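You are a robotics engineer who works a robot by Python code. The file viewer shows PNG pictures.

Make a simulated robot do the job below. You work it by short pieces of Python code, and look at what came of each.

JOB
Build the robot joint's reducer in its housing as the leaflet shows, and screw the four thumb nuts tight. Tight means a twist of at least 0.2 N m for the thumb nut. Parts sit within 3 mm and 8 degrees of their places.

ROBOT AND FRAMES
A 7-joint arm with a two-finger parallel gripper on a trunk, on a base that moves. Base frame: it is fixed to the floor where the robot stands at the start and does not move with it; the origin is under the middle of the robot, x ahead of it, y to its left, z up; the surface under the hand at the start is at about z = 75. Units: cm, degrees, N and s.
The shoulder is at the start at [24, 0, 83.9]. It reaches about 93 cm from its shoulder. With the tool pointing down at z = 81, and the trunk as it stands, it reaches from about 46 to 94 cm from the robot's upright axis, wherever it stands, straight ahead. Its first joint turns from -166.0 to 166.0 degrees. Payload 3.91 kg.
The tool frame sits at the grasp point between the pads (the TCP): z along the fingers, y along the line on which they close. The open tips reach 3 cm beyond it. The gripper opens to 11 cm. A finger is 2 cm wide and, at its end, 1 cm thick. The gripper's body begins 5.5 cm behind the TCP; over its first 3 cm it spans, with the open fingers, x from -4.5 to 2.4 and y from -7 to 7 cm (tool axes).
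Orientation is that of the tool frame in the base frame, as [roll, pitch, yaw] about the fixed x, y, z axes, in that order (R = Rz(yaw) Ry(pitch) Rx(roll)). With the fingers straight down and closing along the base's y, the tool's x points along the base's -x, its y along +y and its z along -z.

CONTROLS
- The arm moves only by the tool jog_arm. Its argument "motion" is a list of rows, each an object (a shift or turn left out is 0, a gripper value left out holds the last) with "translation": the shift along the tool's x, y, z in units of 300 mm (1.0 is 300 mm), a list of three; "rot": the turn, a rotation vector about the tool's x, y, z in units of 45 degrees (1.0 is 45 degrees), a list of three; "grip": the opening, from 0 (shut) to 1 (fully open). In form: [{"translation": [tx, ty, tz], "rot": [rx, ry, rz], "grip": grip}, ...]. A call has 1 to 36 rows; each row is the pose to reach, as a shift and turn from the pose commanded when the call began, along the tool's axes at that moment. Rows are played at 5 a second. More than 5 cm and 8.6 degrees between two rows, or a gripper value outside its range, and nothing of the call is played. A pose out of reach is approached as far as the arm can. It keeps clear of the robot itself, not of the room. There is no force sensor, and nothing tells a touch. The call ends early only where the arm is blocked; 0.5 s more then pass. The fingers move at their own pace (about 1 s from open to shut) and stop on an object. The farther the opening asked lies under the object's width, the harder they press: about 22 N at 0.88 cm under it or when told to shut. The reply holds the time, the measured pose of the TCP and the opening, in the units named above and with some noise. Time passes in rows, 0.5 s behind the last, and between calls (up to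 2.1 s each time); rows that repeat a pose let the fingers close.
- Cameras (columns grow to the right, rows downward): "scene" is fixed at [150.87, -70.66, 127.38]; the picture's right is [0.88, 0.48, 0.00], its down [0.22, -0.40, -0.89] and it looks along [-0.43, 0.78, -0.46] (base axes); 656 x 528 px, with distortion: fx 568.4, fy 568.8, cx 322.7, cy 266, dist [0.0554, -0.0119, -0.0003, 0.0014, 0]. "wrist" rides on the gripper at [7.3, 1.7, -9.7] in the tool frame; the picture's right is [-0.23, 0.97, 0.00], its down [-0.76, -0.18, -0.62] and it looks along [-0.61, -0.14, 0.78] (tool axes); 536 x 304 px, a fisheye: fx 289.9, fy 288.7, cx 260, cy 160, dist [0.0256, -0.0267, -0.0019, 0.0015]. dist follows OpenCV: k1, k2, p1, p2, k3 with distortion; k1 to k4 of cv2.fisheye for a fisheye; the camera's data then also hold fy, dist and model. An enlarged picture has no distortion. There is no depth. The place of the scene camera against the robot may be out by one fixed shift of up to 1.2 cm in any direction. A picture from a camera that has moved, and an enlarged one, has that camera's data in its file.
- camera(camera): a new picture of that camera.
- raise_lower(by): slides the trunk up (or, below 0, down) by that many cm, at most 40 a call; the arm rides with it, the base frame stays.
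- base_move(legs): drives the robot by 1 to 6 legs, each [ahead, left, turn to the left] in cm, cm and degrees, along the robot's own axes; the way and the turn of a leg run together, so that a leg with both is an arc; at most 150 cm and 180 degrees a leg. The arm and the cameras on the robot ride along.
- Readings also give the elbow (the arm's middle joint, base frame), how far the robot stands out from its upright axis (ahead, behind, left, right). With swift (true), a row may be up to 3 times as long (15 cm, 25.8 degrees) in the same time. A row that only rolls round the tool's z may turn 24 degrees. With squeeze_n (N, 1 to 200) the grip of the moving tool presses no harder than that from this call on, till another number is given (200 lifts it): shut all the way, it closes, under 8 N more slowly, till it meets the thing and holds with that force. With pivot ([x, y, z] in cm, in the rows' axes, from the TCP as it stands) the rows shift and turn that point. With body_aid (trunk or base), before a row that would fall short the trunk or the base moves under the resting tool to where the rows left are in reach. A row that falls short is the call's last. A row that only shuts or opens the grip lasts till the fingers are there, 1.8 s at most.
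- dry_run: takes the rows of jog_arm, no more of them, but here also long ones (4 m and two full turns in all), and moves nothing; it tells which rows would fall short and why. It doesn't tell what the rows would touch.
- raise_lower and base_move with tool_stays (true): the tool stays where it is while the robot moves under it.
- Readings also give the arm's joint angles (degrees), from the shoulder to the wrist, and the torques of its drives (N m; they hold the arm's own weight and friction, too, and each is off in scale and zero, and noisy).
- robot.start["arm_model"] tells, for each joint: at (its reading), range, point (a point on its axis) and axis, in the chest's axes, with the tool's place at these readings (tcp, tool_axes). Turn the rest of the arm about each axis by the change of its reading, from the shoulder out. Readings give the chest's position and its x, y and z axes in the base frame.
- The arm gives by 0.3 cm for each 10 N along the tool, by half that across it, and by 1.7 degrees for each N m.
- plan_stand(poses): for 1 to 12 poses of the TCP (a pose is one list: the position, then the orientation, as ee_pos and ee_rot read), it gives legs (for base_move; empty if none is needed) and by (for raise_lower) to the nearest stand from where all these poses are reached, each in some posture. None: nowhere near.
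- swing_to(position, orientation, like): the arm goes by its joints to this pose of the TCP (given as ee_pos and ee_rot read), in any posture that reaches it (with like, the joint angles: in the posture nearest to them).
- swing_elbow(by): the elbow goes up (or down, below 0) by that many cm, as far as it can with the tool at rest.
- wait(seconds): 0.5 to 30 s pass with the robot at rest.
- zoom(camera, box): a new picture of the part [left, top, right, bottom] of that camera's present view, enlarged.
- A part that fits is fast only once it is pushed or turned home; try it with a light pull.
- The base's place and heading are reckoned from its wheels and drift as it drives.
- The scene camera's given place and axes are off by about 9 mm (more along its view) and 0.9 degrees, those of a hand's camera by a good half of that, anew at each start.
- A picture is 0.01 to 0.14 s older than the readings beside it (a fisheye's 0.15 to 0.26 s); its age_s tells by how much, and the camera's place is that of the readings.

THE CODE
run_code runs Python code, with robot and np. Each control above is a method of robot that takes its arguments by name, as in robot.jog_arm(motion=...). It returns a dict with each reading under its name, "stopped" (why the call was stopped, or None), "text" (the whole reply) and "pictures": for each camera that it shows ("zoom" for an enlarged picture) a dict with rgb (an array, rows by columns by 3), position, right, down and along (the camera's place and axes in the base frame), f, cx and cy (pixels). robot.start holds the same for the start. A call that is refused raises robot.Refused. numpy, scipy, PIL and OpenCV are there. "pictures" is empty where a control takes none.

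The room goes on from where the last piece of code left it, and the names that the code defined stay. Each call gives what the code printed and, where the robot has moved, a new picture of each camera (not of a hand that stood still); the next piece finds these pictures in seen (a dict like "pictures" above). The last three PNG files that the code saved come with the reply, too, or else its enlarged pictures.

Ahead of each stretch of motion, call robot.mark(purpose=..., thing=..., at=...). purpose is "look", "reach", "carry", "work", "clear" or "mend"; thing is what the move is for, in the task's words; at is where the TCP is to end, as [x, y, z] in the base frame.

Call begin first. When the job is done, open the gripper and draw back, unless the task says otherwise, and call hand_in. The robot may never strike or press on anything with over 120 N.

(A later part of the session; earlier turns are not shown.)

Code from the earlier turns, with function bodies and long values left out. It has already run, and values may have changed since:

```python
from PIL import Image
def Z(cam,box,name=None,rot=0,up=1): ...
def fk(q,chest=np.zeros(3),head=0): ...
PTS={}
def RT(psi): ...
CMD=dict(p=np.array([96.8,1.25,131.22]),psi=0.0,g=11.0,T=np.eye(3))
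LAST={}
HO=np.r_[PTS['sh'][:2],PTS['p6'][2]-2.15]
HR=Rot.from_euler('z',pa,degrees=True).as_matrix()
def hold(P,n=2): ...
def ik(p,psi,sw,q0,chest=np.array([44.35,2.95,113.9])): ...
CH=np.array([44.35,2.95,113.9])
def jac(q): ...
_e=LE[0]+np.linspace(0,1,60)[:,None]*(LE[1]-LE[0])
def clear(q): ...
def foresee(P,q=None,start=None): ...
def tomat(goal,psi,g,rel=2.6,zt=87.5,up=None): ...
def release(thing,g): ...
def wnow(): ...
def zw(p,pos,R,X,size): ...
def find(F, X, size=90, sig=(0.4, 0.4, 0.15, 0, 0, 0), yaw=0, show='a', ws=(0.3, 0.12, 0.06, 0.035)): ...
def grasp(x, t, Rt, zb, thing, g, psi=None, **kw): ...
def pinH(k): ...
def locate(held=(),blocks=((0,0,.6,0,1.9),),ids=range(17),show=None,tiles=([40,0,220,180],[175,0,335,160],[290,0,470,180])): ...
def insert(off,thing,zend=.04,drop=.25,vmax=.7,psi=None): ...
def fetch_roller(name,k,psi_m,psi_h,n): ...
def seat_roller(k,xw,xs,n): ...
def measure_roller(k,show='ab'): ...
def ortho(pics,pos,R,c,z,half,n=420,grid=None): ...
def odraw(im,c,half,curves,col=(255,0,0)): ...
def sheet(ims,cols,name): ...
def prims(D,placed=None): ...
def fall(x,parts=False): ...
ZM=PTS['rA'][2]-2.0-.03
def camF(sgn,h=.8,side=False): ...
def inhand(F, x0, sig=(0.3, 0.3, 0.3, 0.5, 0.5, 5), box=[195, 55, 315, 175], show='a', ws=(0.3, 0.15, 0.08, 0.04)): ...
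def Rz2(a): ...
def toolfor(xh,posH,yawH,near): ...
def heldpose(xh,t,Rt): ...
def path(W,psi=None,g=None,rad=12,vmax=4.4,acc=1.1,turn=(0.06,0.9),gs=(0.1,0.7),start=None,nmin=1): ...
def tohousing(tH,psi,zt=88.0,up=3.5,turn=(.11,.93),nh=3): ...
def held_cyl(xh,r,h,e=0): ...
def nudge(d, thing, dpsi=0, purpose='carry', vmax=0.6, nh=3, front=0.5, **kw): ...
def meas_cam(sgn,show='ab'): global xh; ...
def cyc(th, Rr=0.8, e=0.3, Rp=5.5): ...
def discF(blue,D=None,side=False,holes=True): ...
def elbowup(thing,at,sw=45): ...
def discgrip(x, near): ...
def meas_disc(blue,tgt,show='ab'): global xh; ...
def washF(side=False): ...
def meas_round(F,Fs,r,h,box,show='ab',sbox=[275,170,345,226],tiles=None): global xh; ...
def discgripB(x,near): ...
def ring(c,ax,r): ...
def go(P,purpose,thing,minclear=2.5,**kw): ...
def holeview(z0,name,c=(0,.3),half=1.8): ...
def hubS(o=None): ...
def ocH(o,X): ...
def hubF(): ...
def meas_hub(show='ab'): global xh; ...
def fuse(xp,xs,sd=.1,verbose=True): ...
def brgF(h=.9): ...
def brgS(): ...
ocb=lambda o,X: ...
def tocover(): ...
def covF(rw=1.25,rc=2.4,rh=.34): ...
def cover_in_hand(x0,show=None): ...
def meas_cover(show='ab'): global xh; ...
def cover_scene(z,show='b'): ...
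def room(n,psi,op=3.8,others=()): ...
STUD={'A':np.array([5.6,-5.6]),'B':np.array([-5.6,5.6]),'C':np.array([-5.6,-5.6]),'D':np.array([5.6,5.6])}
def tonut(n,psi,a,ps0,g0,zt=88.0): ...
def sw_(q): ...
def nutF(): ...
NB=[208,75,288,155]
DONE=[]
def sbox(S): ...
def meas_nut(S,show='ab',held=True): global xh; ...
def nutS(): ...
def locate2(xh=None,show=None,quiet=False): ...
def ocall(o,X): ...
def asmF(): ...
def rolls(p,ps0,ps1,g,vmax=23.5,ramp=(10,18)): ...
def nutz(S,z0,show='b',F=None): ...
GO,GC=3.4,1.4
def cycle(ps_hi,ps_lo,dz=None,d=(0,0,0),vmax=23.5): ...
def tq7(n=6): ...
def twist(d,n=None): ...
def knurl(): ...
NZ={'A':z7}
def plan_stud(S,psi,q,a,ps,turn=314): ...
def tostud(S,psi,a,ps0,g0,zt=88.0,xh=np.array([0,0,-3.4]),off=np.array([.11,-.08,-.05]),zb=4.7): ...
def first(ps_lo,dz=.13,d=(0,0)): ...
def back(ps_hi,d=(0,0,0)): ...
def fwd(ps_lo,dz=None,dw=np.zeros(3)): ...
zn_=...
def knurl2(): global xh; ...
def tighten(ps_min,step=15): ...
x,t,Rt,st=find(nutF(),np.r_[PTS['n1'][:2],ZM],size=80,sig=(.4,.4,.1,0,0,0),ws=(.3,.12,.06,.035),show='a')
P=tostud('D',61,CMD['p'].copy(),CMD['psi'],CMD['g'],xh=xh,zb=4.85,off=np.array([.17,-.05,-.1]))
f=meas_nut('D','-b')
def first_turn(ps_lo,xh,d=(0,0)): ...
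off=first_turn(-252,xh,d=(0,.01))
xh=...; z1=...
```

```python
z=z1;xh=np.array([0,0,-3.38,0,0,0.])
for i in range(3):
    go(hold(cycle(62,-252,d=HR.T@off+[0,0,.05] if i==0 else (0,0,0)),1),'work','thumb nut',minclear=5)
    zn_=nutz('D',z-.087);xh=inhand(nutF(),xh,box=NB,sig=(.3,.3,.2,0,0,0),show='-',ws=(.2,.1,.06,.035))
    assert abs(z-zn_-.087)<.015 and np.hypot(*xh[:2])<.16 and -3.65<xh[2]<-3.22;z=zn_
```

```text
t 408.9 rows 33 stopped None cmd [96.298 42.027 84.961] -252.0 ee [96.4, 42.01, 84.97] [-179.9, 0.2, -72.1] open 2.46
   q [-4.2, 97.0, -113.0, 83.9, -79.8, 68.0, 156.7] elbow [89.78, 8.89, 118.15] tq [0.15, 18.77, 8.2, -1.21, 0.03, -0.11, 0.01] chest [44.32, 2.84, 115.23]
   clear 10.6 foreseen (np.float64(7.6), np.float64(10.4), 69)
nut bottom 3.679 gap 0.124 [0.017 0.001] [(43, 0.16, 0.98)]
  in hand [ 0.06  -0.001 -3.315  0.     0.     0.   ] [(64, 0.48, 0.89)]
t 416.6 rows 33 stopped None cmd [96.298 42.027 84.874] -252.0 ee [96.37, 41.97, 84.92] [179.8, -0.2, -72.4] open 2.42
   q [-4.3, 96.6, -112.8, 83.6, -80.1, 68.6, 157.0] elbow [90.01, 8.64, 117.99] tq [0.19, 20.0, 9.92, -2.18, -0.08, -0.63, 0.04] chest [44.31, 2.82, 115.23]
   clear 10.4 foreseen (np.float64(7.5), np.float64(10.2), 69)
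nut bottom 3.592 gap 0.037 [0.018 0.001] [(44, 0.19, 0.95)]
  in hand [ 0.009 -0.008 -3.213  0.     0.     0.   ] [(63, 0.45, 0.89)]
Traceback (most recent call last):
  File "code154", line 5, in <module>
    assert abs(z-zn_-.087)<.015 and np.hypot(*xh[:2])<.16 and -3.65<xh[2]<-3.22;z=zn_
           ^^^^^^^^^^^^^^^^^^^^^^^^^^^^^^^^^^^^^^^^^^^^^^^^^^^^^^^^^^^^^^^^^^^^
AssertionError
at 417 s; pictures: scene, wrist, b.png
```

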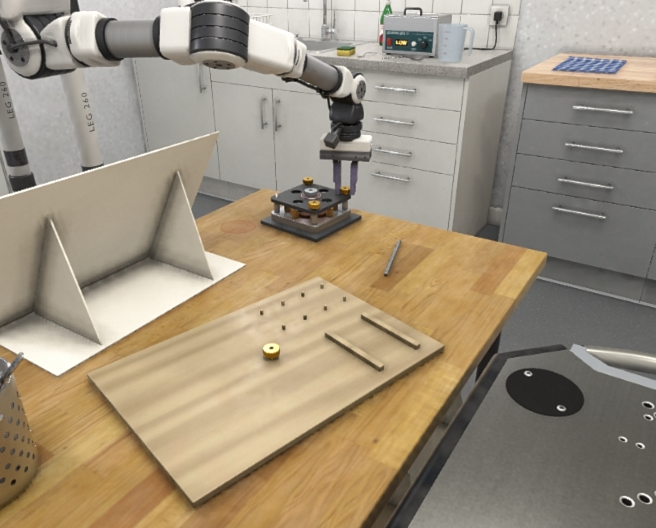

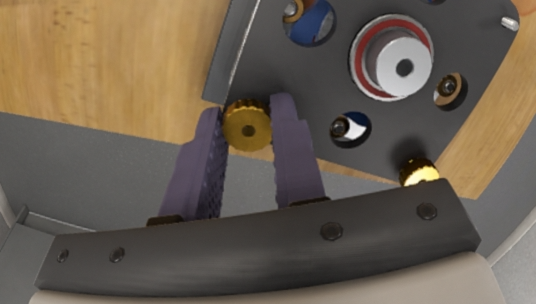

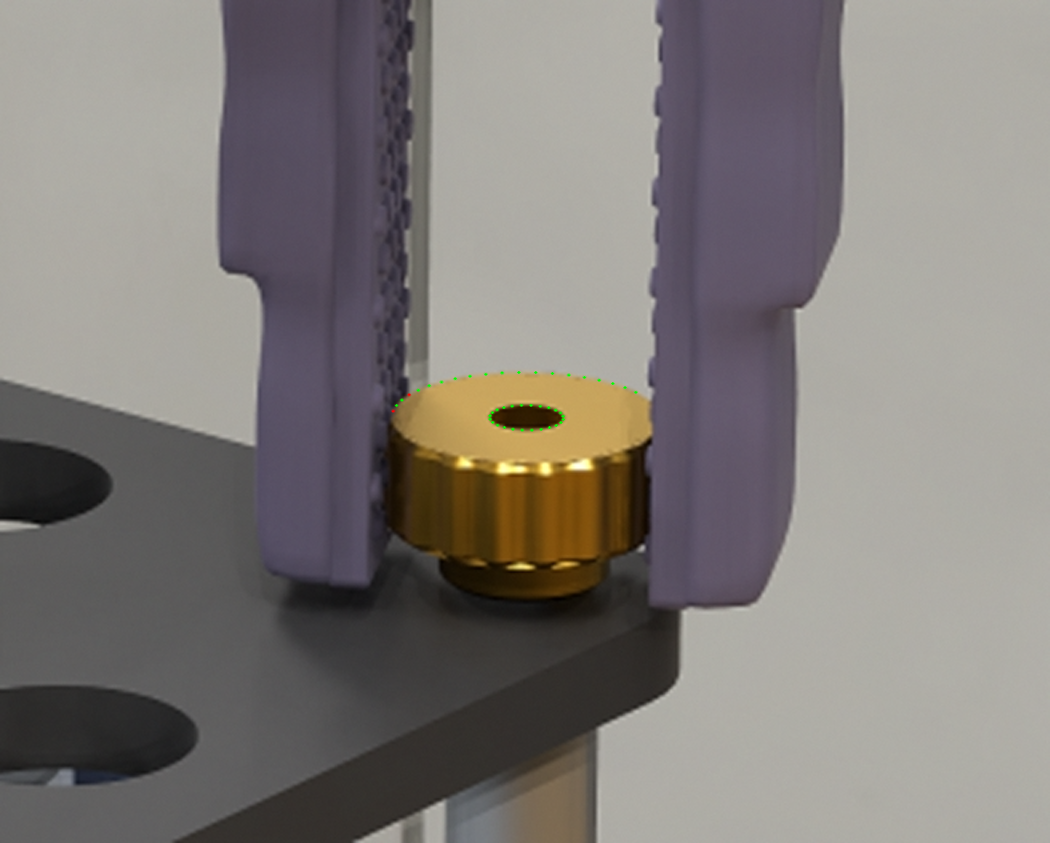

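```python
z=zn_
go(hold(cycle(62,-252,d=(0,0,.17)),1),'work','thumb nut',minclear=5)
zn_=nutz('D',z-.087);xh=inhand(nutF(),np.array([0,0,-3.38,0,0,0.]),box=NB,sig=(.3,.3,.2,0,0,0),show='-',ws=(.2,.1,.06,.035))
assert abs(z-zn_-.087)<.015 and np.hypot(*xh[:2])<.16 and -3.65<xh[2]<-3.25;z=zn_
def last_stroke(hi,deg,d=(0,0,0)):
    P=cycle(hi,hi-deg+42,dz=.04,d=d);P[-1]=(P[-1][0],P[-1][1],GC);p=P[-1][0]
    return P+[(p,hi-deg+42-s,GC) for s in (14,26,36,42)]
go(last_stroke(63,255),'work','thumb nut',minclear=5)
print('tight',tighten(-252));z=nutz('D',3.45)
```

```text
t 424.5 rows 33 stopped None cmd [96.298 42.027 84.957] -252.0 ee [96.44, 42.07, 85.11] [179.9, 0.3, -72.5] open 2.45
   q [-4.1, 96.7, -112.5, 83.8, -80.1, 68.4, 157.0] elbow [89.84, 8.56, 118.0] tq [0.28, 17.69, 7.18, -0.72, 0.16, -0.11, 0.06] chest [44.3, 2.83, 115.23]
   clear 10.4 foreseen (np.float64(7.5), np.float64(10.1), 69)
nut bottom 3.504 gap -0.051 [0.015 0.001] [(44, 0.18, 0.98)]
  in hand [ 0.091 -0.004 -3.544  0.     0.     0.   ] [(62, 0.41, 0.81)]
t 432.5 rows 32 stopped None cmd [96.298 42.027 84.917] -192.0 ee [96.4, 41.89, 84.82] [179.9, -0.2, -11.4] open 2.43
   q [-3.4, 94.8, -110.4, 84.0, -82.9, 70.5, 96.8] elbow [90.34, 8.35, 116.8] tq [0.08, 17.41, 7.7, -0.87, 0.14, -0.23, 0.33] chest [44.3, 2.82, 115.24]
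   clear 9.5 foreseen (np.float64(7.5), np.float64(9.4), 72)
psi -207.0 yaw read -26.8 q7 112.2 tq [0.79, 18.44, 8.08, -0.82, 0.15, -0.02, 0.04] open 2.47
    slip 10.9 of 15 [ 0.069 -0.003 -3.447]
psi -222.0 yaw read -41.5 q7 126.9 tq [1.51, 18.77, 7.5, -1.51, 0.16, 0.08, 0.3] open 2.43
    slip 13.8 of 15 [ 0.081  0.001 -3.456]
psi -237.0 yaw read -57.1 q7 142.2 tq [0.76, 18.82, 8.12, -1.03, 0.18, 0.08, 0.1] open 2.45
    slip 14.0 of 15 [ 0.121 -0.001 -3.46 ]
tight True
nut bottom 3.451 gap -0.104 [0.017 0.001] [(45, 0.16, 1.0)]
at 435 s; pictures: scene, wrist, b.png
```

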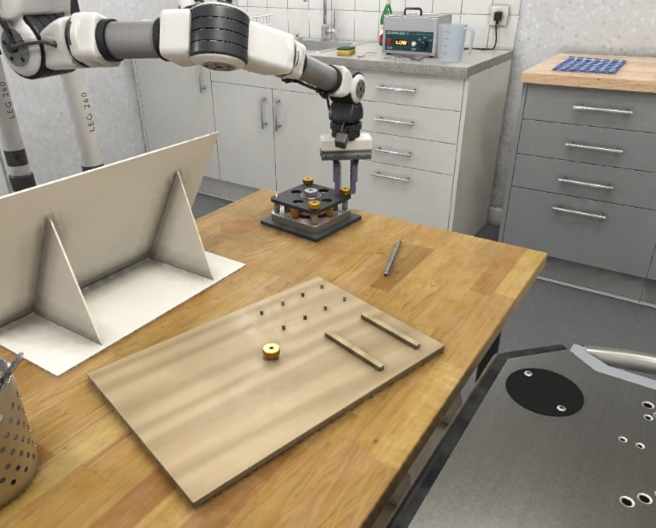

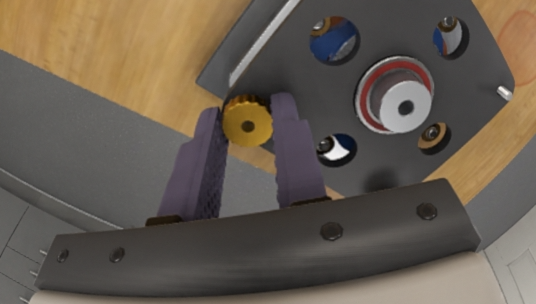

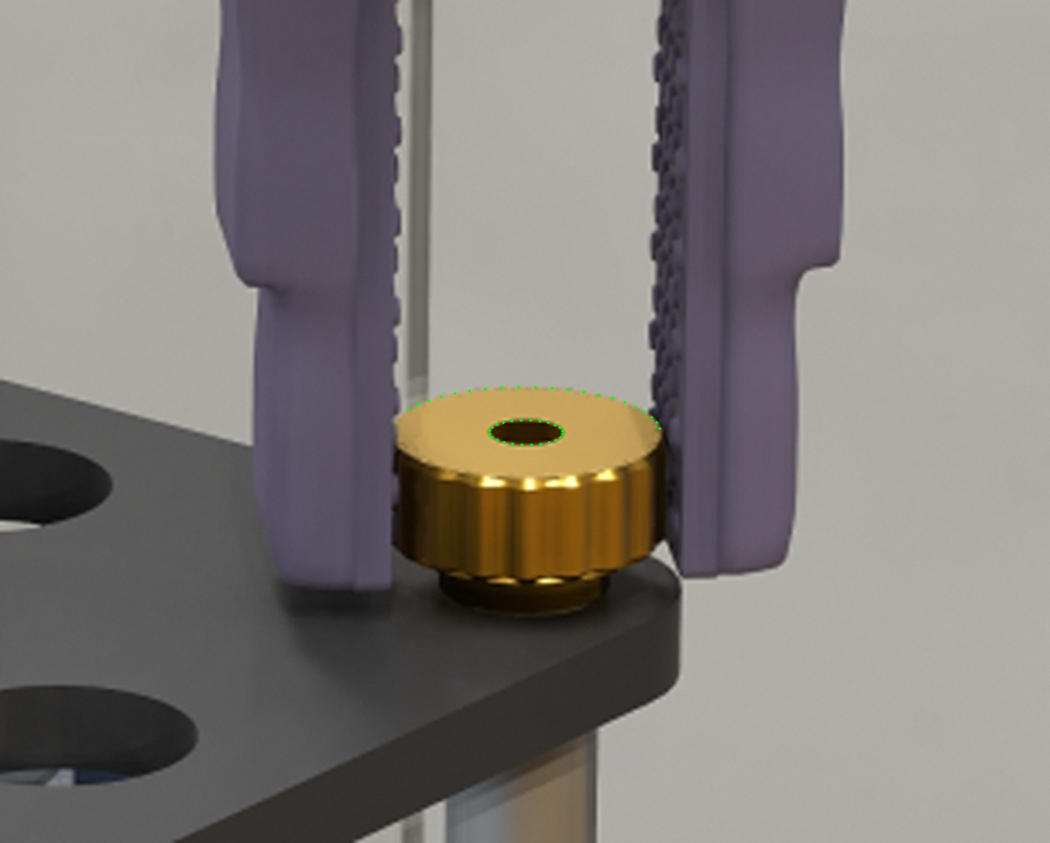

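```python
DONE.append('D');NZ['D']=z
release('thumb nut',3.8)
a=CMD['p'].copy();goal=np.r_[PTS['n4'][:2],ZM+1.55+1.0+3]
P=hold(path([np.r_[a[:2],89.3],np.r_[goal[:2],86.5],goal],psi=-90,g=3.8,rad=[2.0,3.2],turn=(.1,.9)),2);print(len(P),[((HR.T@(r[0]-HO)).round(1).tolist(),round(r[1])) for r in P[:8]])
go(P,'reach','thumb nut')
x,t,Rt,st=find(nutF(),np.r_[PTS['n4'][:2],ZM],size=80,sig=(.4,.4,.1,0,0,0),ws=(.3,.12,.06,.035),show='a')
CH[:]=LAST['chest position'];q0=np.array(LAST['joint angles'],float);s0=sw_(q0);print('now',s0)
for sw in (None,s0-10,s0-20):
    q=q0 if sw is None else ik(fk(q0,CH)[0],CMD['psi'],sw,q0,CH)[0]
    print(sw,plan_stud('C',84,q,CMD['p'],CMD['psi']))
aC=HO+HR@np.r_[STUD['C'],7.3]
for sw in (58,62,66,68,70,72):
    q,_=ik(aC,84,sw,np.array([10,100,-113,118,-85,65,-156.]),CH);print(sw,foresee(rolls(aC,84,-229,1.4),q,(aC,84)))
```

```text
26 [([5.5, 5.7, 7.4], -237), ([5.5, 5.7, 8.6], -237), ([5.6, 5.4, 10.6], -233), ([6.7, 3.1, 11.3], -226), ([8.1, 0.2, 11.1], -218), ([9.5, -2.6, 11.0], -211), ([10.9, -5.5, 10.8], -203), ([12.3, -8.4, 10.7], -195)]
t 440.7 rows 26 stopped None cmd [110.984 -12.486  81.619] -90.0 ee [111.05, -12.59, 81.53] [-180.0, 0.0, 90.2] open 3.86
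   q [52.3, 90.2, -111.0, 77.9, -85.0, 69.6, -65.5] elbow [78.75, -23.38, 114.12] tq [1.3, 18.9, 8.55, -0.13, 0.04, -0.04, 0.14] chest [44.32, 2.89, 115.49]
   clear 5.6 foreseen (np.float64(5.8), np.float64(5.8), 73)
  found [111.084 -12.44   75.975   0.      0.      0.   ] [(65, 0.28, 0.97)] vs map [ 0.1    0.046 -0.095] tool [111.034 -12.577  81.545] tool-cmd [ 0.05  -0.091 -0.074]
now 73
None (30, np.float64(5.8), 79, np.float64(-157.0), 'turn', np.float64(-0.3), 101, np.float64(154.0))
63 (30, np.float64(7.4), 73, np.float64(-156.0), 'turn', np.float64(4.9), 82, np.float64(157.0))
53 (30, np.float64(9.0), 66, np.float64(-156.0), 'turn', np.float64(9.0), 61, np.float64(157.0))
58 (np.float64(10.6), np.float64(11.3), 55, array([   3.,  111., -121.,  118.,  -83.,   53.,  156.]))
62 (np.float64(9.6), np.float64(11.2), 55, array([   3.,  111., -121.,  118.,  -84.,   53.,  156.]))
66 (np.float64(8.6), np.float64(9.1), 64, array([   7.,  105., -115.,  118.,  -88.,   61.,  157.]))
68 (np.float64(7.3), np.float64(7.3), 71, array([   9.,   99., -111.,  118.,  -92.,   67.,  157.]))
70 (np.float64(5.6), np.float64(5.6), 78, array([  11.,   94., -108.,  118.,  -95.,   73.,  157.]))
72 (np.float64(3.8), np.float64(3.8), 84, array([  13.,   88., -104.,  118.,  -99.,   78.,  156.]))
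at 441 s; pictures: scene, wrist, a.png
```

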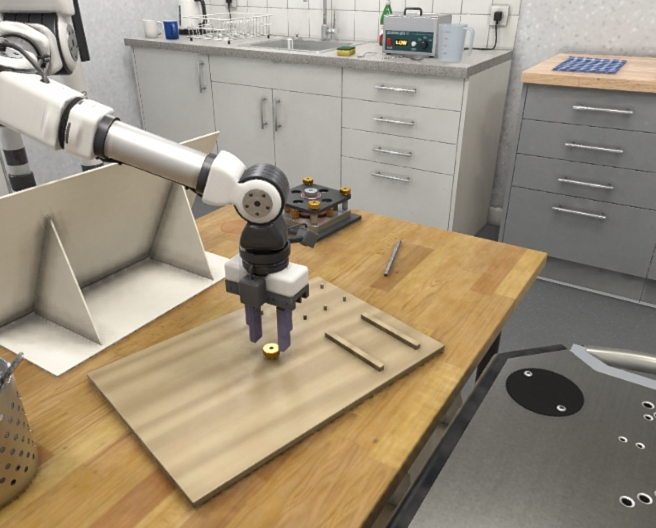

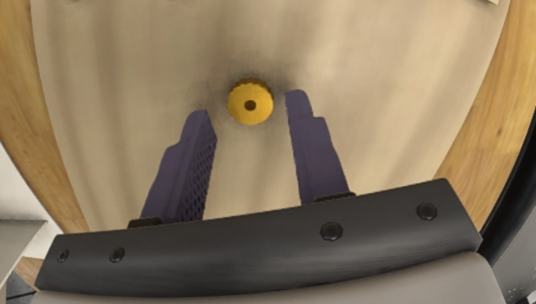

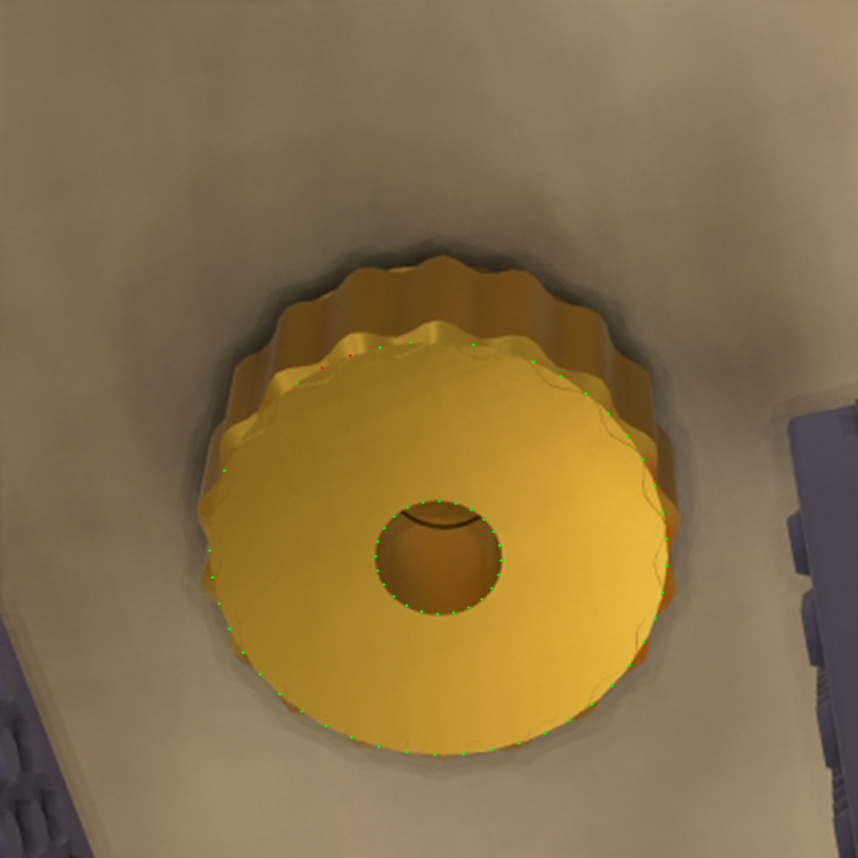

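```python
elbowup('thumb nut',np.r_[PTS['n4'][:2],79.4],sw=53);CH[:]=LAST['chest position'];q0=np.array(LAST['joint angles'],float);print(sw_(q0),plan_stud('C',84,q0,CMD['p'],CMD['psi']))
x,t,Rt,st=find(nutF(),np.r_[x[:2],ZM-.03],size=80,sig=(.4,.4,.1,0,0,0),ws=(.3,.12,.06,.035),show='-')
assert st[0][2]>.8
grasp(x,t,Rt,3.42,'thumb nut',GC)
xh=inhand(nutF(),np.array([0,0,-3.4,0,0,0.]),box=NB,sig=(.3,.3,.1,0,0,0),show='a',ws=(.2,.1,.06,.035))
CH[:]=LAST['chest position'];print(plan_stud('C',84,np.array(LAST['joint angles'],float),CMD['p'],CMD['psi']))
```

```text
elbow up 6.1 [111.04, -12.57, 81.56] [81.12, -20.87, 120.19] [46.2, 101.6, -127.3, 78.1, -67.6, 57.3, -68.8]
53 (30, np.float64(8.9), 66, np.float64(-156.0), 'turn', np.float64(9.0), 59, np.float64(157.0))
  found [111.056 -12.485  76.068   0.      0.      0.   ] [(67, 0.3, 0.97)] vs map [-0.028 -0.046  0.029] tool [111.029 -12.561  81.57 ] tool-cmd [ 0.045 -0.075 -0.05 ]
t 443.5 rows 5 stopped None cmd [111.012 -12.416  79.538] -90.0 ee [111.1, -12.35, 79.66] [-180.0, 0.0, 90.2] open 2.44
   q [45.4, 99.5, -128.1, 76.7, -68.7, 56.4, -68.8] elbow [81.57, -20.66, 118.98] tq [1.28, 20.03, 6.91, -2.06, 0.13, -0.01, 0.06] chest [44.31, 3.06, 115.18]
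   clear 9.5 foreseen (np.float64(9.5), np.float64(9.5), 53)
  in hand [ 0.02   0.001 -3.559  0.     0.     0.   ] [(59, 0.44, 0.93)]
(30, np.float64(9.0), 67, np.float64(-156.0), 'turn', np.float64(9.0), 59, np.float64(157.0))
at 444 s; pictures: scene, wrist, a.png
```

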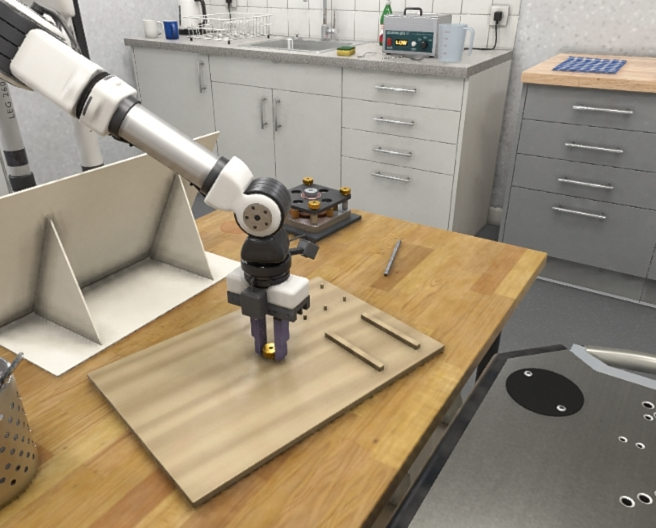

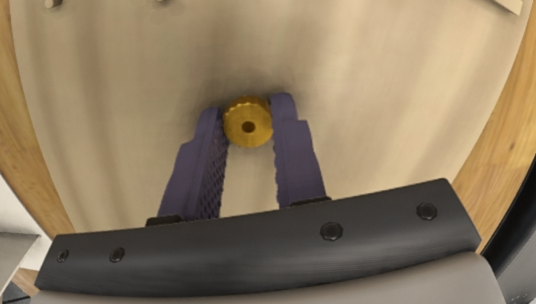

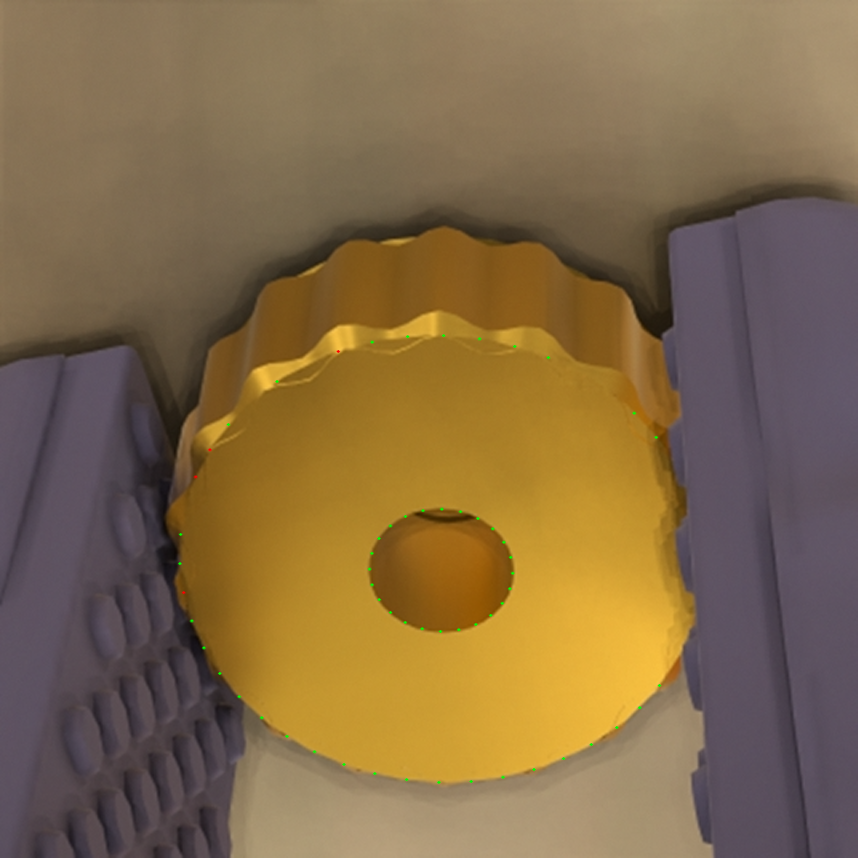

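```python
P=tostud('C',84,CMD['p'].copy(),CMD['psi'],CMD['g'],xh=xh,zb=4.85,off=np.array([.15,-.03,-.1]))
def camroom(P):
    pts=np.array([[9.5,1.7,-9.7],[9.5,1.7,-13],[0,7,-7],[0,-7,-7]]);Ls=np.vstack([_e]+[_e+[0,0,-k] for k in (3,6,9,12)])
    return round(min(np.linalg.norm((r[0]+pts@RT(r[1]).T)[:,None]-Ls[None],axis=2).min() for r in P),1)
aC=HO+HR@np.r_[STUD['C'],7.3];print(camroom(P),camroom(rolls(aC,84,-229,1.4)),[(HR.T@(r[0]-HO)).round(1).tolist() for r in P[-12:-3]])
assert camroom(P)>4.5
go(P,'carry','thumb nut')
f=meas_nut('C')
```

```text
6.5 12.4 [[7.1, -12.5, 10.3], [4.8, -11.1, 10.4], [2.4, -9.8, 10.4], [-0.0, -8.6, 10.5], [-2.4, -7.3, 10.5], [-4.5, -6.2, 10.6], [-5.7, -5.6, 9.9], [-5.8, -5.6, 8.8], [-5.8, -5.6, 8.5]]
t 449.6 rows 30 stopped None cmd [83.17  33.073 86.381] 84.0 ee [83.28, 33.11, 86.33] [179.9, 0.0, -96.1] open 2.44
   q [8.1, 103.8, -112.4, 118.8, -88.0, 64.0, -156.4] elbow [89.57, 1.18, 122.51] tq [0.25, 14.72, 8.0, -0.09, 0.04, -0.02, 0.04] chest [44.32, 3.06, 115.19]
   clear 9.2 foreseen (np.float64(9.2), np.float64(9.2), 67)
  in hand [ 0.02  -0.002 -3.558  0.     0.     0.   ] [(61, 0.42, 0.87)]
  cover fit 148 of 160 tool in H [-5.636 -5.577  8.392] [179.747   0.132 -85.367] vs readings [ 0.104 -0.087 -0.062] vs cmd [ 0.117 -0.021 -0.117]
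nut from stud, by wrist [-0.053  0.01   4.834  0.111  0.263  0.   ]
scene minus wrist [0.026 0.035] [(35, 0.27, 0.83)]
fused, from stud [-0.045  0.031  4.799]
at 450 s; pictures: scene, wrist, a.png, b.png
```

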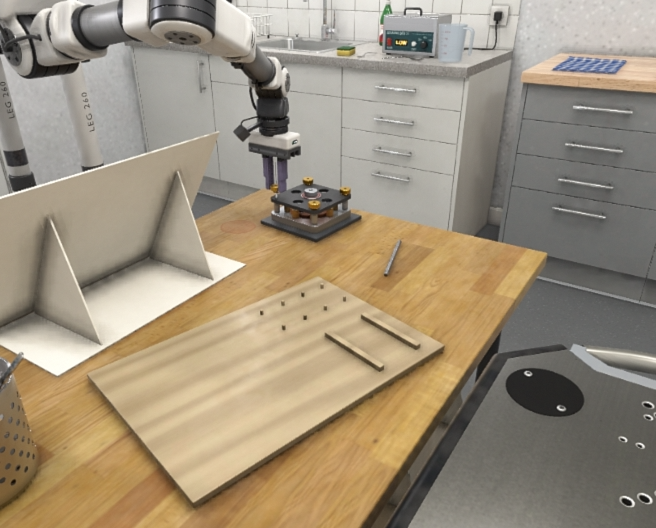

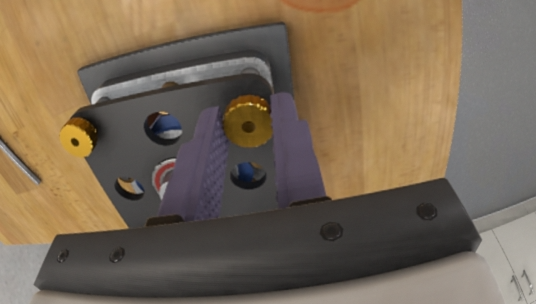

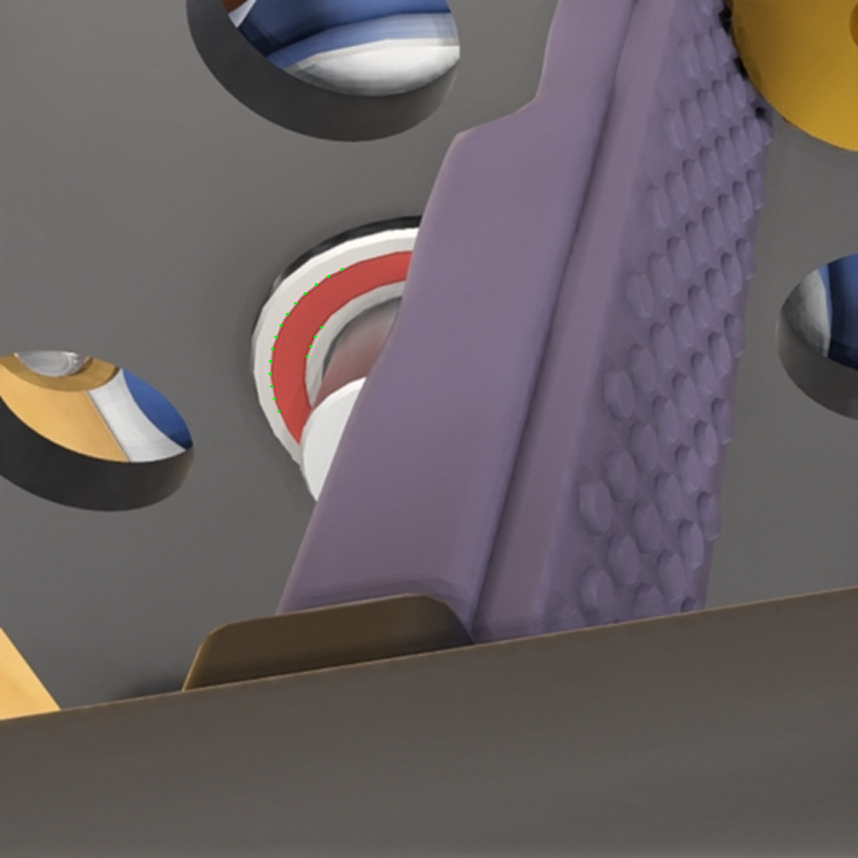

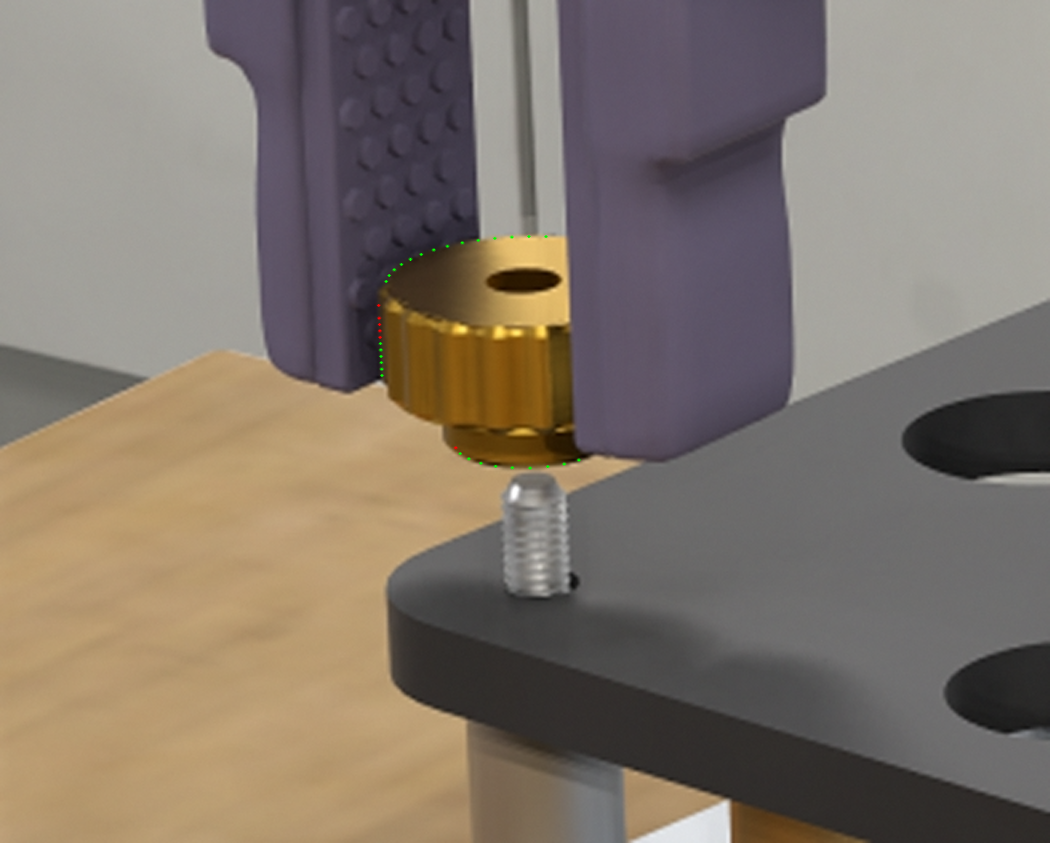

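```python
nudge([-f[0]*.4,-f[1]*.4,-(f[2]-3.84)],'thumb nut',vmax=.17,front=.28)
f=meas_nut('C','-a');z0=nutz('C',3.85,'-')
assert np.hypot(*f[:2])<.08 and 3.8<z0<3.9
go(hold(first(-229),1),'work','thumb nut',minclear=5)
z1=nutz('C',3.765);xh=inhand(nutF(),xh,box=NB,sig=(.3,.3,.2,0,0,0),show='-',ws=(.15,.1,.06,.035))
```

```text
t 451.7 rows 10 stopped None cmd [83.185 33.058 85.421] 84.0 ee [83.36, 33.13, 85.46] [-180.0, -0.1, -96.2] open 2.42
   q [7.7, 103.0, -113.5, 118.4, -89.0, 63.6, -156.2] elbow [89.65, 1.36, 121.72] tq [0.13, 13.71, 9.18, -0.44, 0.04, -0.65, 0.04] chest [44.32, 3.05, 115.19]
   clear 8.5 foreseen (np.float64(8.5), np.float64(8.5), 66)
  in hand [ 0.057 -0.003 -3.578  0.     0.     0.   ] [(58, 0.51, 0.81)]
  cover fit 122 of 133 tool in H [-5.571 -5.608  7.503] [179.836  -0.05  -85.461] vs readings [ 0.057 -0.082 -0.012] vs cmd [ 0.16  -0.049 -0.047]
nut from stud, by wrist [ 0.021 -0.069  3.925 -0.063  0.159  0.   ]
scene minus wrist [0.037 0.058] [(31, 0.52, 0.68)]
fused, from stud [ 0.032 -0.039  3.869]
nut bottom 3.851 gap 0.296 [0.016 0.002] [(32, 0.23, 0.97)]
t 455.1 rows 16 stopped None cmd [83.185 33.058 85.291] -229.0 ee [83.27, 33.15, 85.19] [179.9, 0.0, -49.1] open 2.4
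   q [7.0, 104.4, -114.8, 118.4, -88.3, 61.7, 156.9] elbow [89.95, 1.93, 122.9] tq [0.81, 14.26, 7.28, -0.2, 0.08, -0.01, 0.02] chest [44.37, 2.88, 115.25]
   clear 8.9 foreseen (np.float64(8.4), np.float64(9.2), 63)
nut bottom 3.764 gap 0.209 [0.015 0.002] [(44, 0.16, 1.0)]
  in hand [ 0.109 -0.004 -3.572  0.     0.     0.   ] [(55, 0.31, 0.98)]
at 455 s; pictures: scene, wrist, a.png, b.png
```

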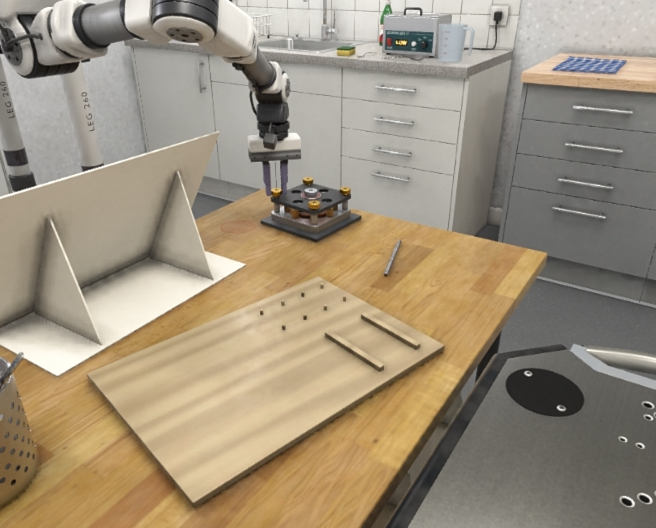

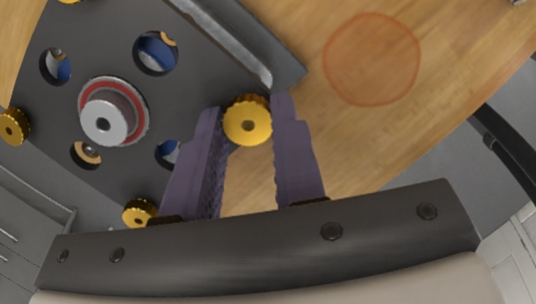

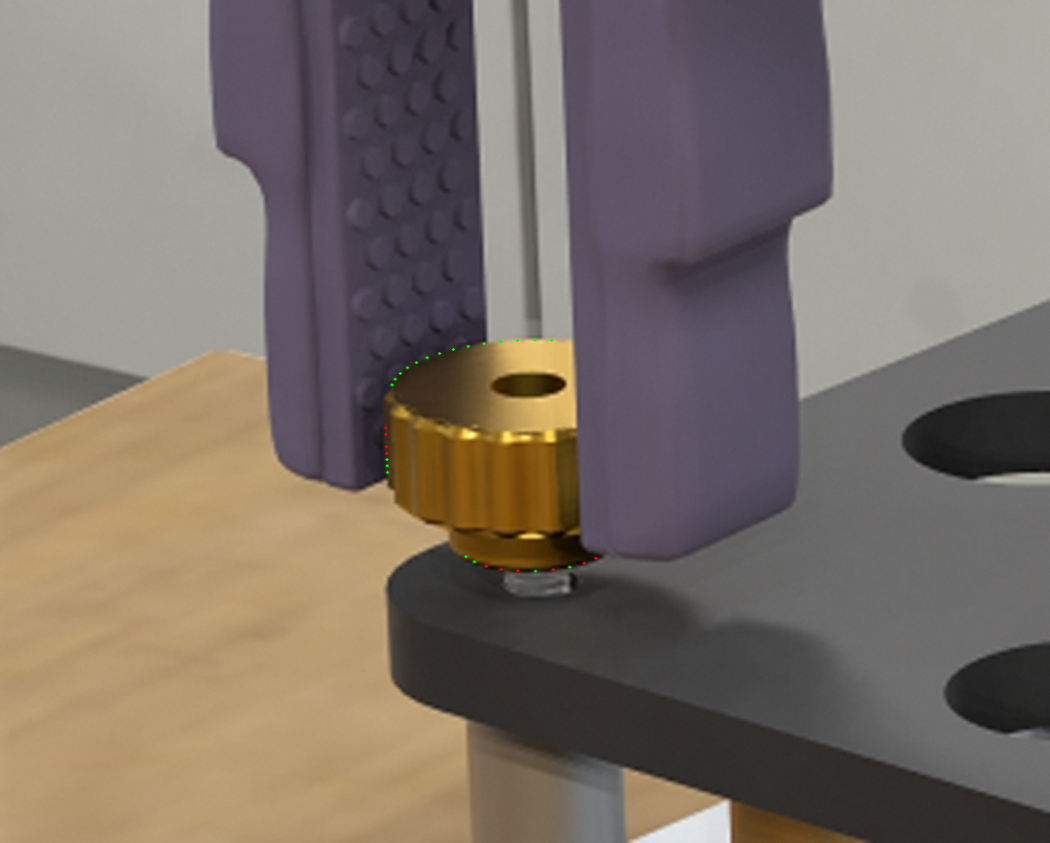

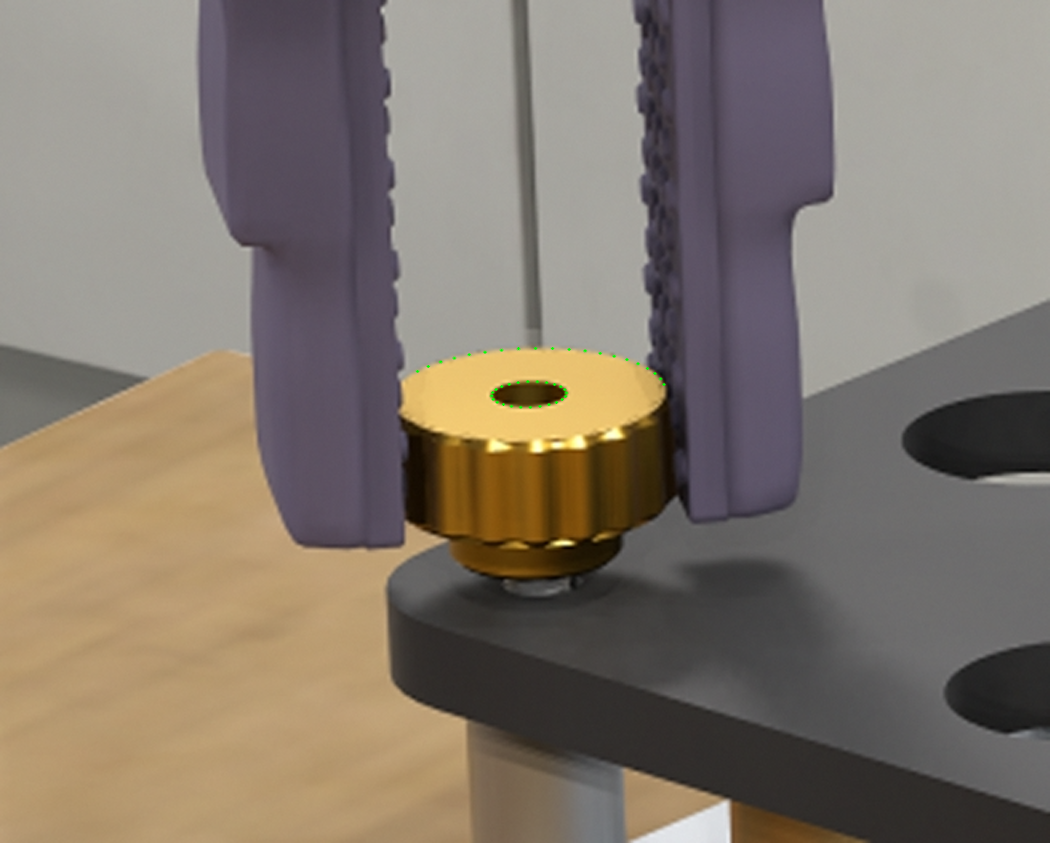

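```python
z=z1;d=HR.T@(Rz2(CMD['psi']+180)@np.array([.05,0,0]))+[0,0,-.14];xh=np.array([0.03,0,-3.45,0,0,0.])
for i in range(3):
    go(hold(cycle(84,-229,d=d),1),'work','thumb nut',minclear=5)
    zn_=nutz('C',z-.087);xh=inhand(nutF(),xh,box=NB,sig=(.3,.3,.2,0,0,0),show='-',ws=(.2,.1,.06,.035))
    assert abs(z-zn_-.087)<.015 and np.hypot(*xh[:2])<.2 and -3.75<xh[2]<-3.15;z=zn_
    d=np.array([0,0,.5*(xh[2]+3.45)]) if abs(xh[2]+3.45)>.1 else np.zeros(3)
```

```text
t 463.2 rows 33 stopped None cmd [83.218 33.02  85.064] -229.0 ee [83.26, 33.09, 85.04] [180.0, 0.1, -49.2] open 2.45
   q [7.0, 104.0, -115.0, 118.4, -88.8, 61.5, 157.1] elbow [89.88, 1.7, 122.78] tq [0.6, 14.38, 7.68, -0.29, -0.06, 0.02, 0.11] chest [44.37, 2.88, 115.28]
   clear 8.7 foreseen (np.float64(8.3), np.float64(8.6), 65)
nut bottom 3.678 gap 0.123 [0.016 0.002] [(45, 0.14, 1.0)]
  in hand [ 0.081 -0.    -3.41   0.     0.     0.   ] [(58, 0.36, 1.0)]
t 471.4 rows 33 stopped None cmd [83.218 33.02  84.977] -229.0 ee [83.35, 33.12, 84.88] [180.0, 0.1, -49.1] open 2.41
   q [7.2, 103.4, -115.0, 118.3, -89.4, 61.7, 157.1] elbow [89.48, 1.67, 122.07] tq [0.76, 13.93, 7.29, -0.18, -0.1, 0.01, 0.06] chest [44.34, 2.87, 115.43]
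   clear 8.4 foreseen (np.float64(8.3), np.float64(8.5), 65)
nut bottom 3.592 gap 0.037 [0.017 0.001] [(44, 0.17, 1.0)]
  in hand [ 0.075  0.003 -3.351  0.     0.     0.   ] [(57, 0.33, 0.95)]
t 479.5 rows 33 stopped None cmd [83.218 33.02  84.89 ] -229.0 ee [83.34, 33.13, 84.83] [180.0, 0.0, -49.1] open 2.45
   q [7.5, 102.8, -114.2, 118.3, -89.6, 62.7, 157.0] elbow [89.61, 2.07, 121.72] tq [1.33, 15.1, 7.86, 0.08, -0.15, -0.01, 0.09] chest [44.24, 2.91, 115.18]
   clear 8.4 foreseen (np.float64(8.3), np.float64(8.4), 66)
nut bottom 3.505 gap -0.05 [0.018 0.001] [(45, 0.17, 0.96)]
  in hand [ 0.095 -0.001 -3.379  0.     0.     0.   ] [(60, 0.39, 0.97)]
at 480 s; pictures: scene, wrist, b.png
```

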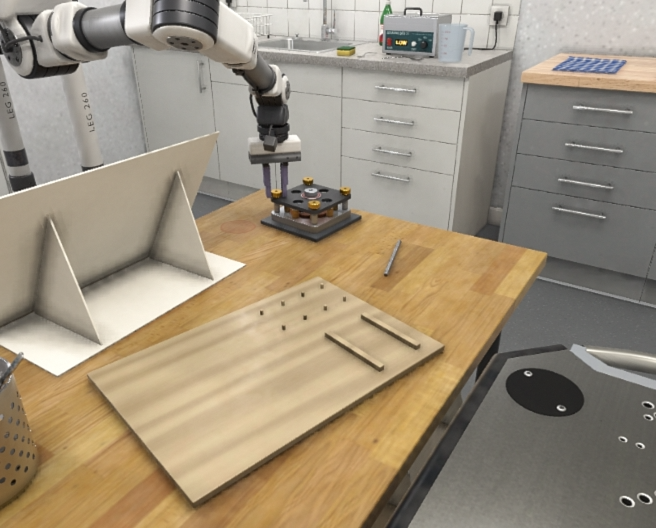

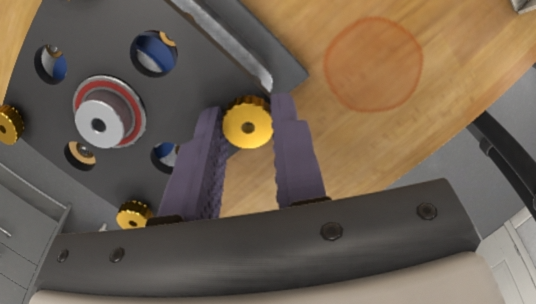

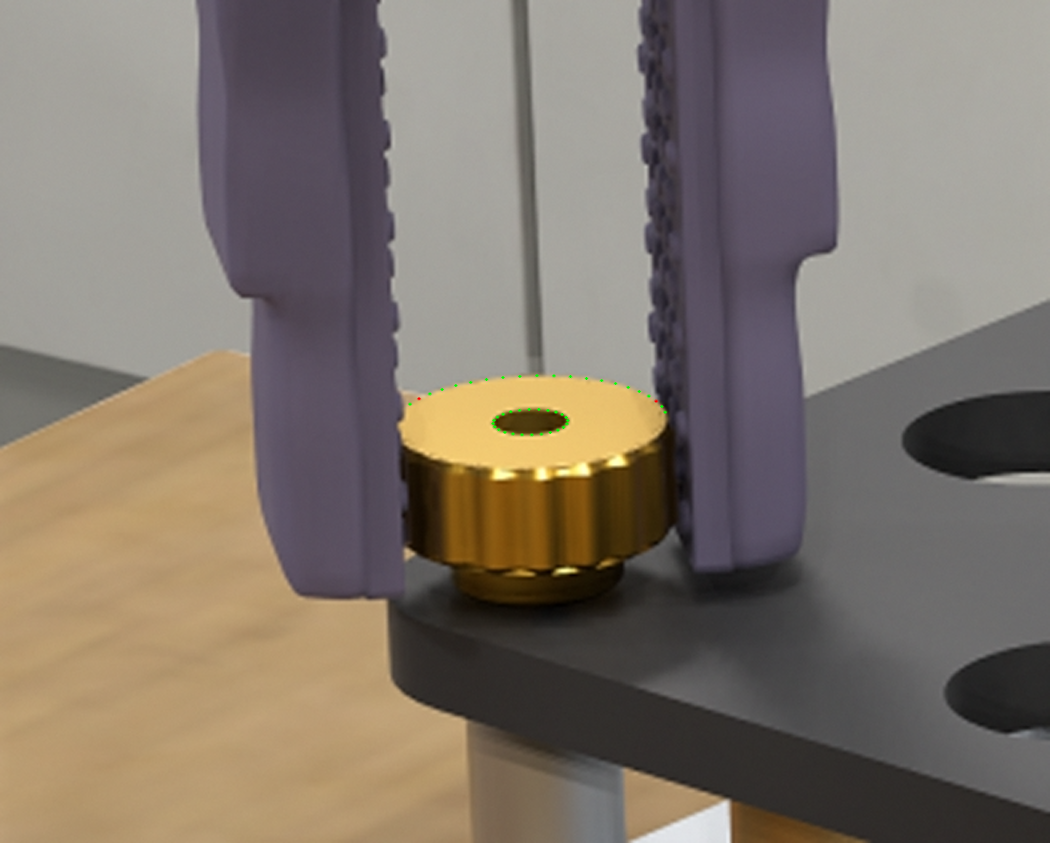

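```python
go(last_stroke(85,254,d=HR.T@(Rz2(CMD['psi']+180)@np.array([.04,0,0]))+[0,0,.02]),'work','thumb nut',minclear=5)
print('tight',tighten(-230));z=nutz('C',3.45)
```

```text
t 487.3 rows 32 stopped None cmd [83.244 32.99  84.87 ] -169.0 ee [83.4, 32.96, 84.84] [180.0, -0.1, 11.3] open 2.42
   q [7.8, 102.3, -113.9, 118.2, -90.1, 63.2, 96.5] elbow [89.85, 1.03, 121.69] tq [0.29, 14.36, 7.65, 0.38, 0.16, -0.25, 0.23] chest [44.24, 2.9, 115.21]
   clear 8.0 foreseen (np.float64(8.0), np.float64(8.1), 66)
psi -184.0 yaw read -3.6 q7 111.4 tq [1.11, 14.28, 7.86, 0.18, 0.11, -0.06, 0.35] open 2.41
    slip 7.0 of 15 [-0.095 -0.006 -3.399]
psi -199.0 yaw read -18.8 q7 126.9 tq [-0.22, 13.62, 9.12, -0.41, 0.12, -0.6, 0.36] open 2.42
    slip 1.9 of 15 [-0.083 -0.001 -3.411]
psi -214.0 yaw read -33.9 q7 142.2 tq [0.71, 14.75, 7.29, -0.12, 0.11, 0.02, 0.18] open 2.44
    slip 12.2 of 15 [ 0.083 -0.003 -3.408]
psi -229.0 yaw read -48.8 q7 157.0 tq [1.0, 14.09, 7.66, 0.39, 0.12, 0.08, 0.26] open 2.41
    slip 10.4 of 15 [ 0.085 -0.001 -3.41 ]
tight False
nut bottom 3.449 gap -0.106 [0.017 0.001] [(44, 0.2, 1.0)]
at 490 s; pictures: scene, wrist, b.png
```

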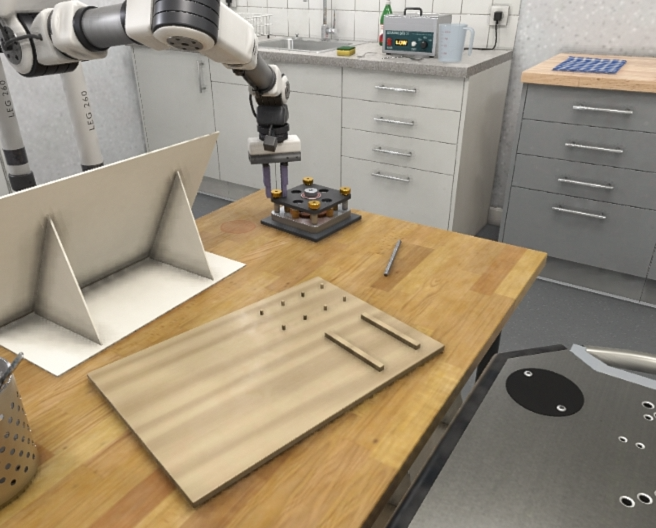

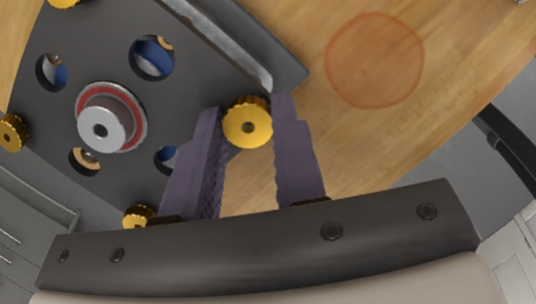

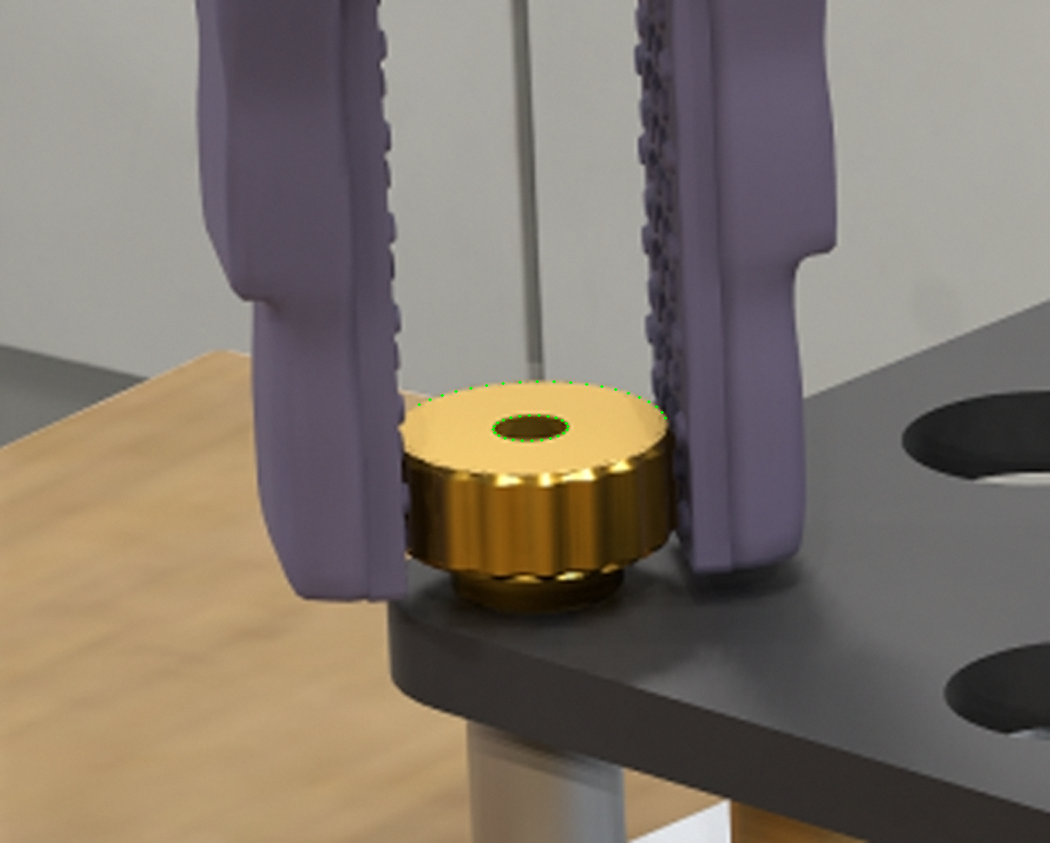

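```python
DONE.append('C');NZ['C']=z
release('thumb nut',4.2)
a=CMD['p'].copy();P=hold(path([a+[0,0,14]],g=9,gs=(.45,.95)),1)
go(P,'clear','thumb nut')
for S in 'ABCD': print(S,end=' ');nutz(S,3.45,'-')
cover_scene(2.75,'-')
Z('scene',[262,168,360,246],'a',0,1.6);Z('wrist',[90,0,330,200],'b',0,1.6)
im=np.hstack([robot.start['pictures']['scene']['rgb'],robot.camera(camera='scene')['pictures']['scene']['rgb']]);Image.fromarray(im).save('c.png')
```

```text
t 493.4 rows 9 stopped None cmd [83.244 32.99  98.87 ] -229.0 ee [83.25, 33.07, 98.76] [-179.9, 0.2, -48.9] open 9.05
   q [14.1, 110.8, -95.9, 120.3, -74.5, 74.7, 152.0] elbow [87.86, -1.86, 127.87] tq [0.41, 13.4, 7.49, -1.79, 0.06, 0.03, 0.02] chest [44.29, 3.01, 115.22]
   clear 17.6 foreseen (np.float64(8.6), np.float64(17.3), 70)
A nut bottom 3.453 gap -0.102 [0.017 0.001] [(48, 0.13, 1.0)]
B nut bottom 3.446 gap -0.109 [0.016 0.001] [(48, 0.14, 0.98)]
C nut bottom 3.448 gap -0.107 [0.016 0.002] [(48, 0.18, 1.0)]
D nut bottom 3.45 gap -0.105 [0.017 0.001] [(48, 0.14, 0.96)]
by scene [-0.004  0.083  2.733 -0.061 -0.008 89.997] [(206, 0.27, 0.91), (219, 0.28, 0.95)]
at 493 s; pictures: scene, wrist, a.png, b.png, c.png
```

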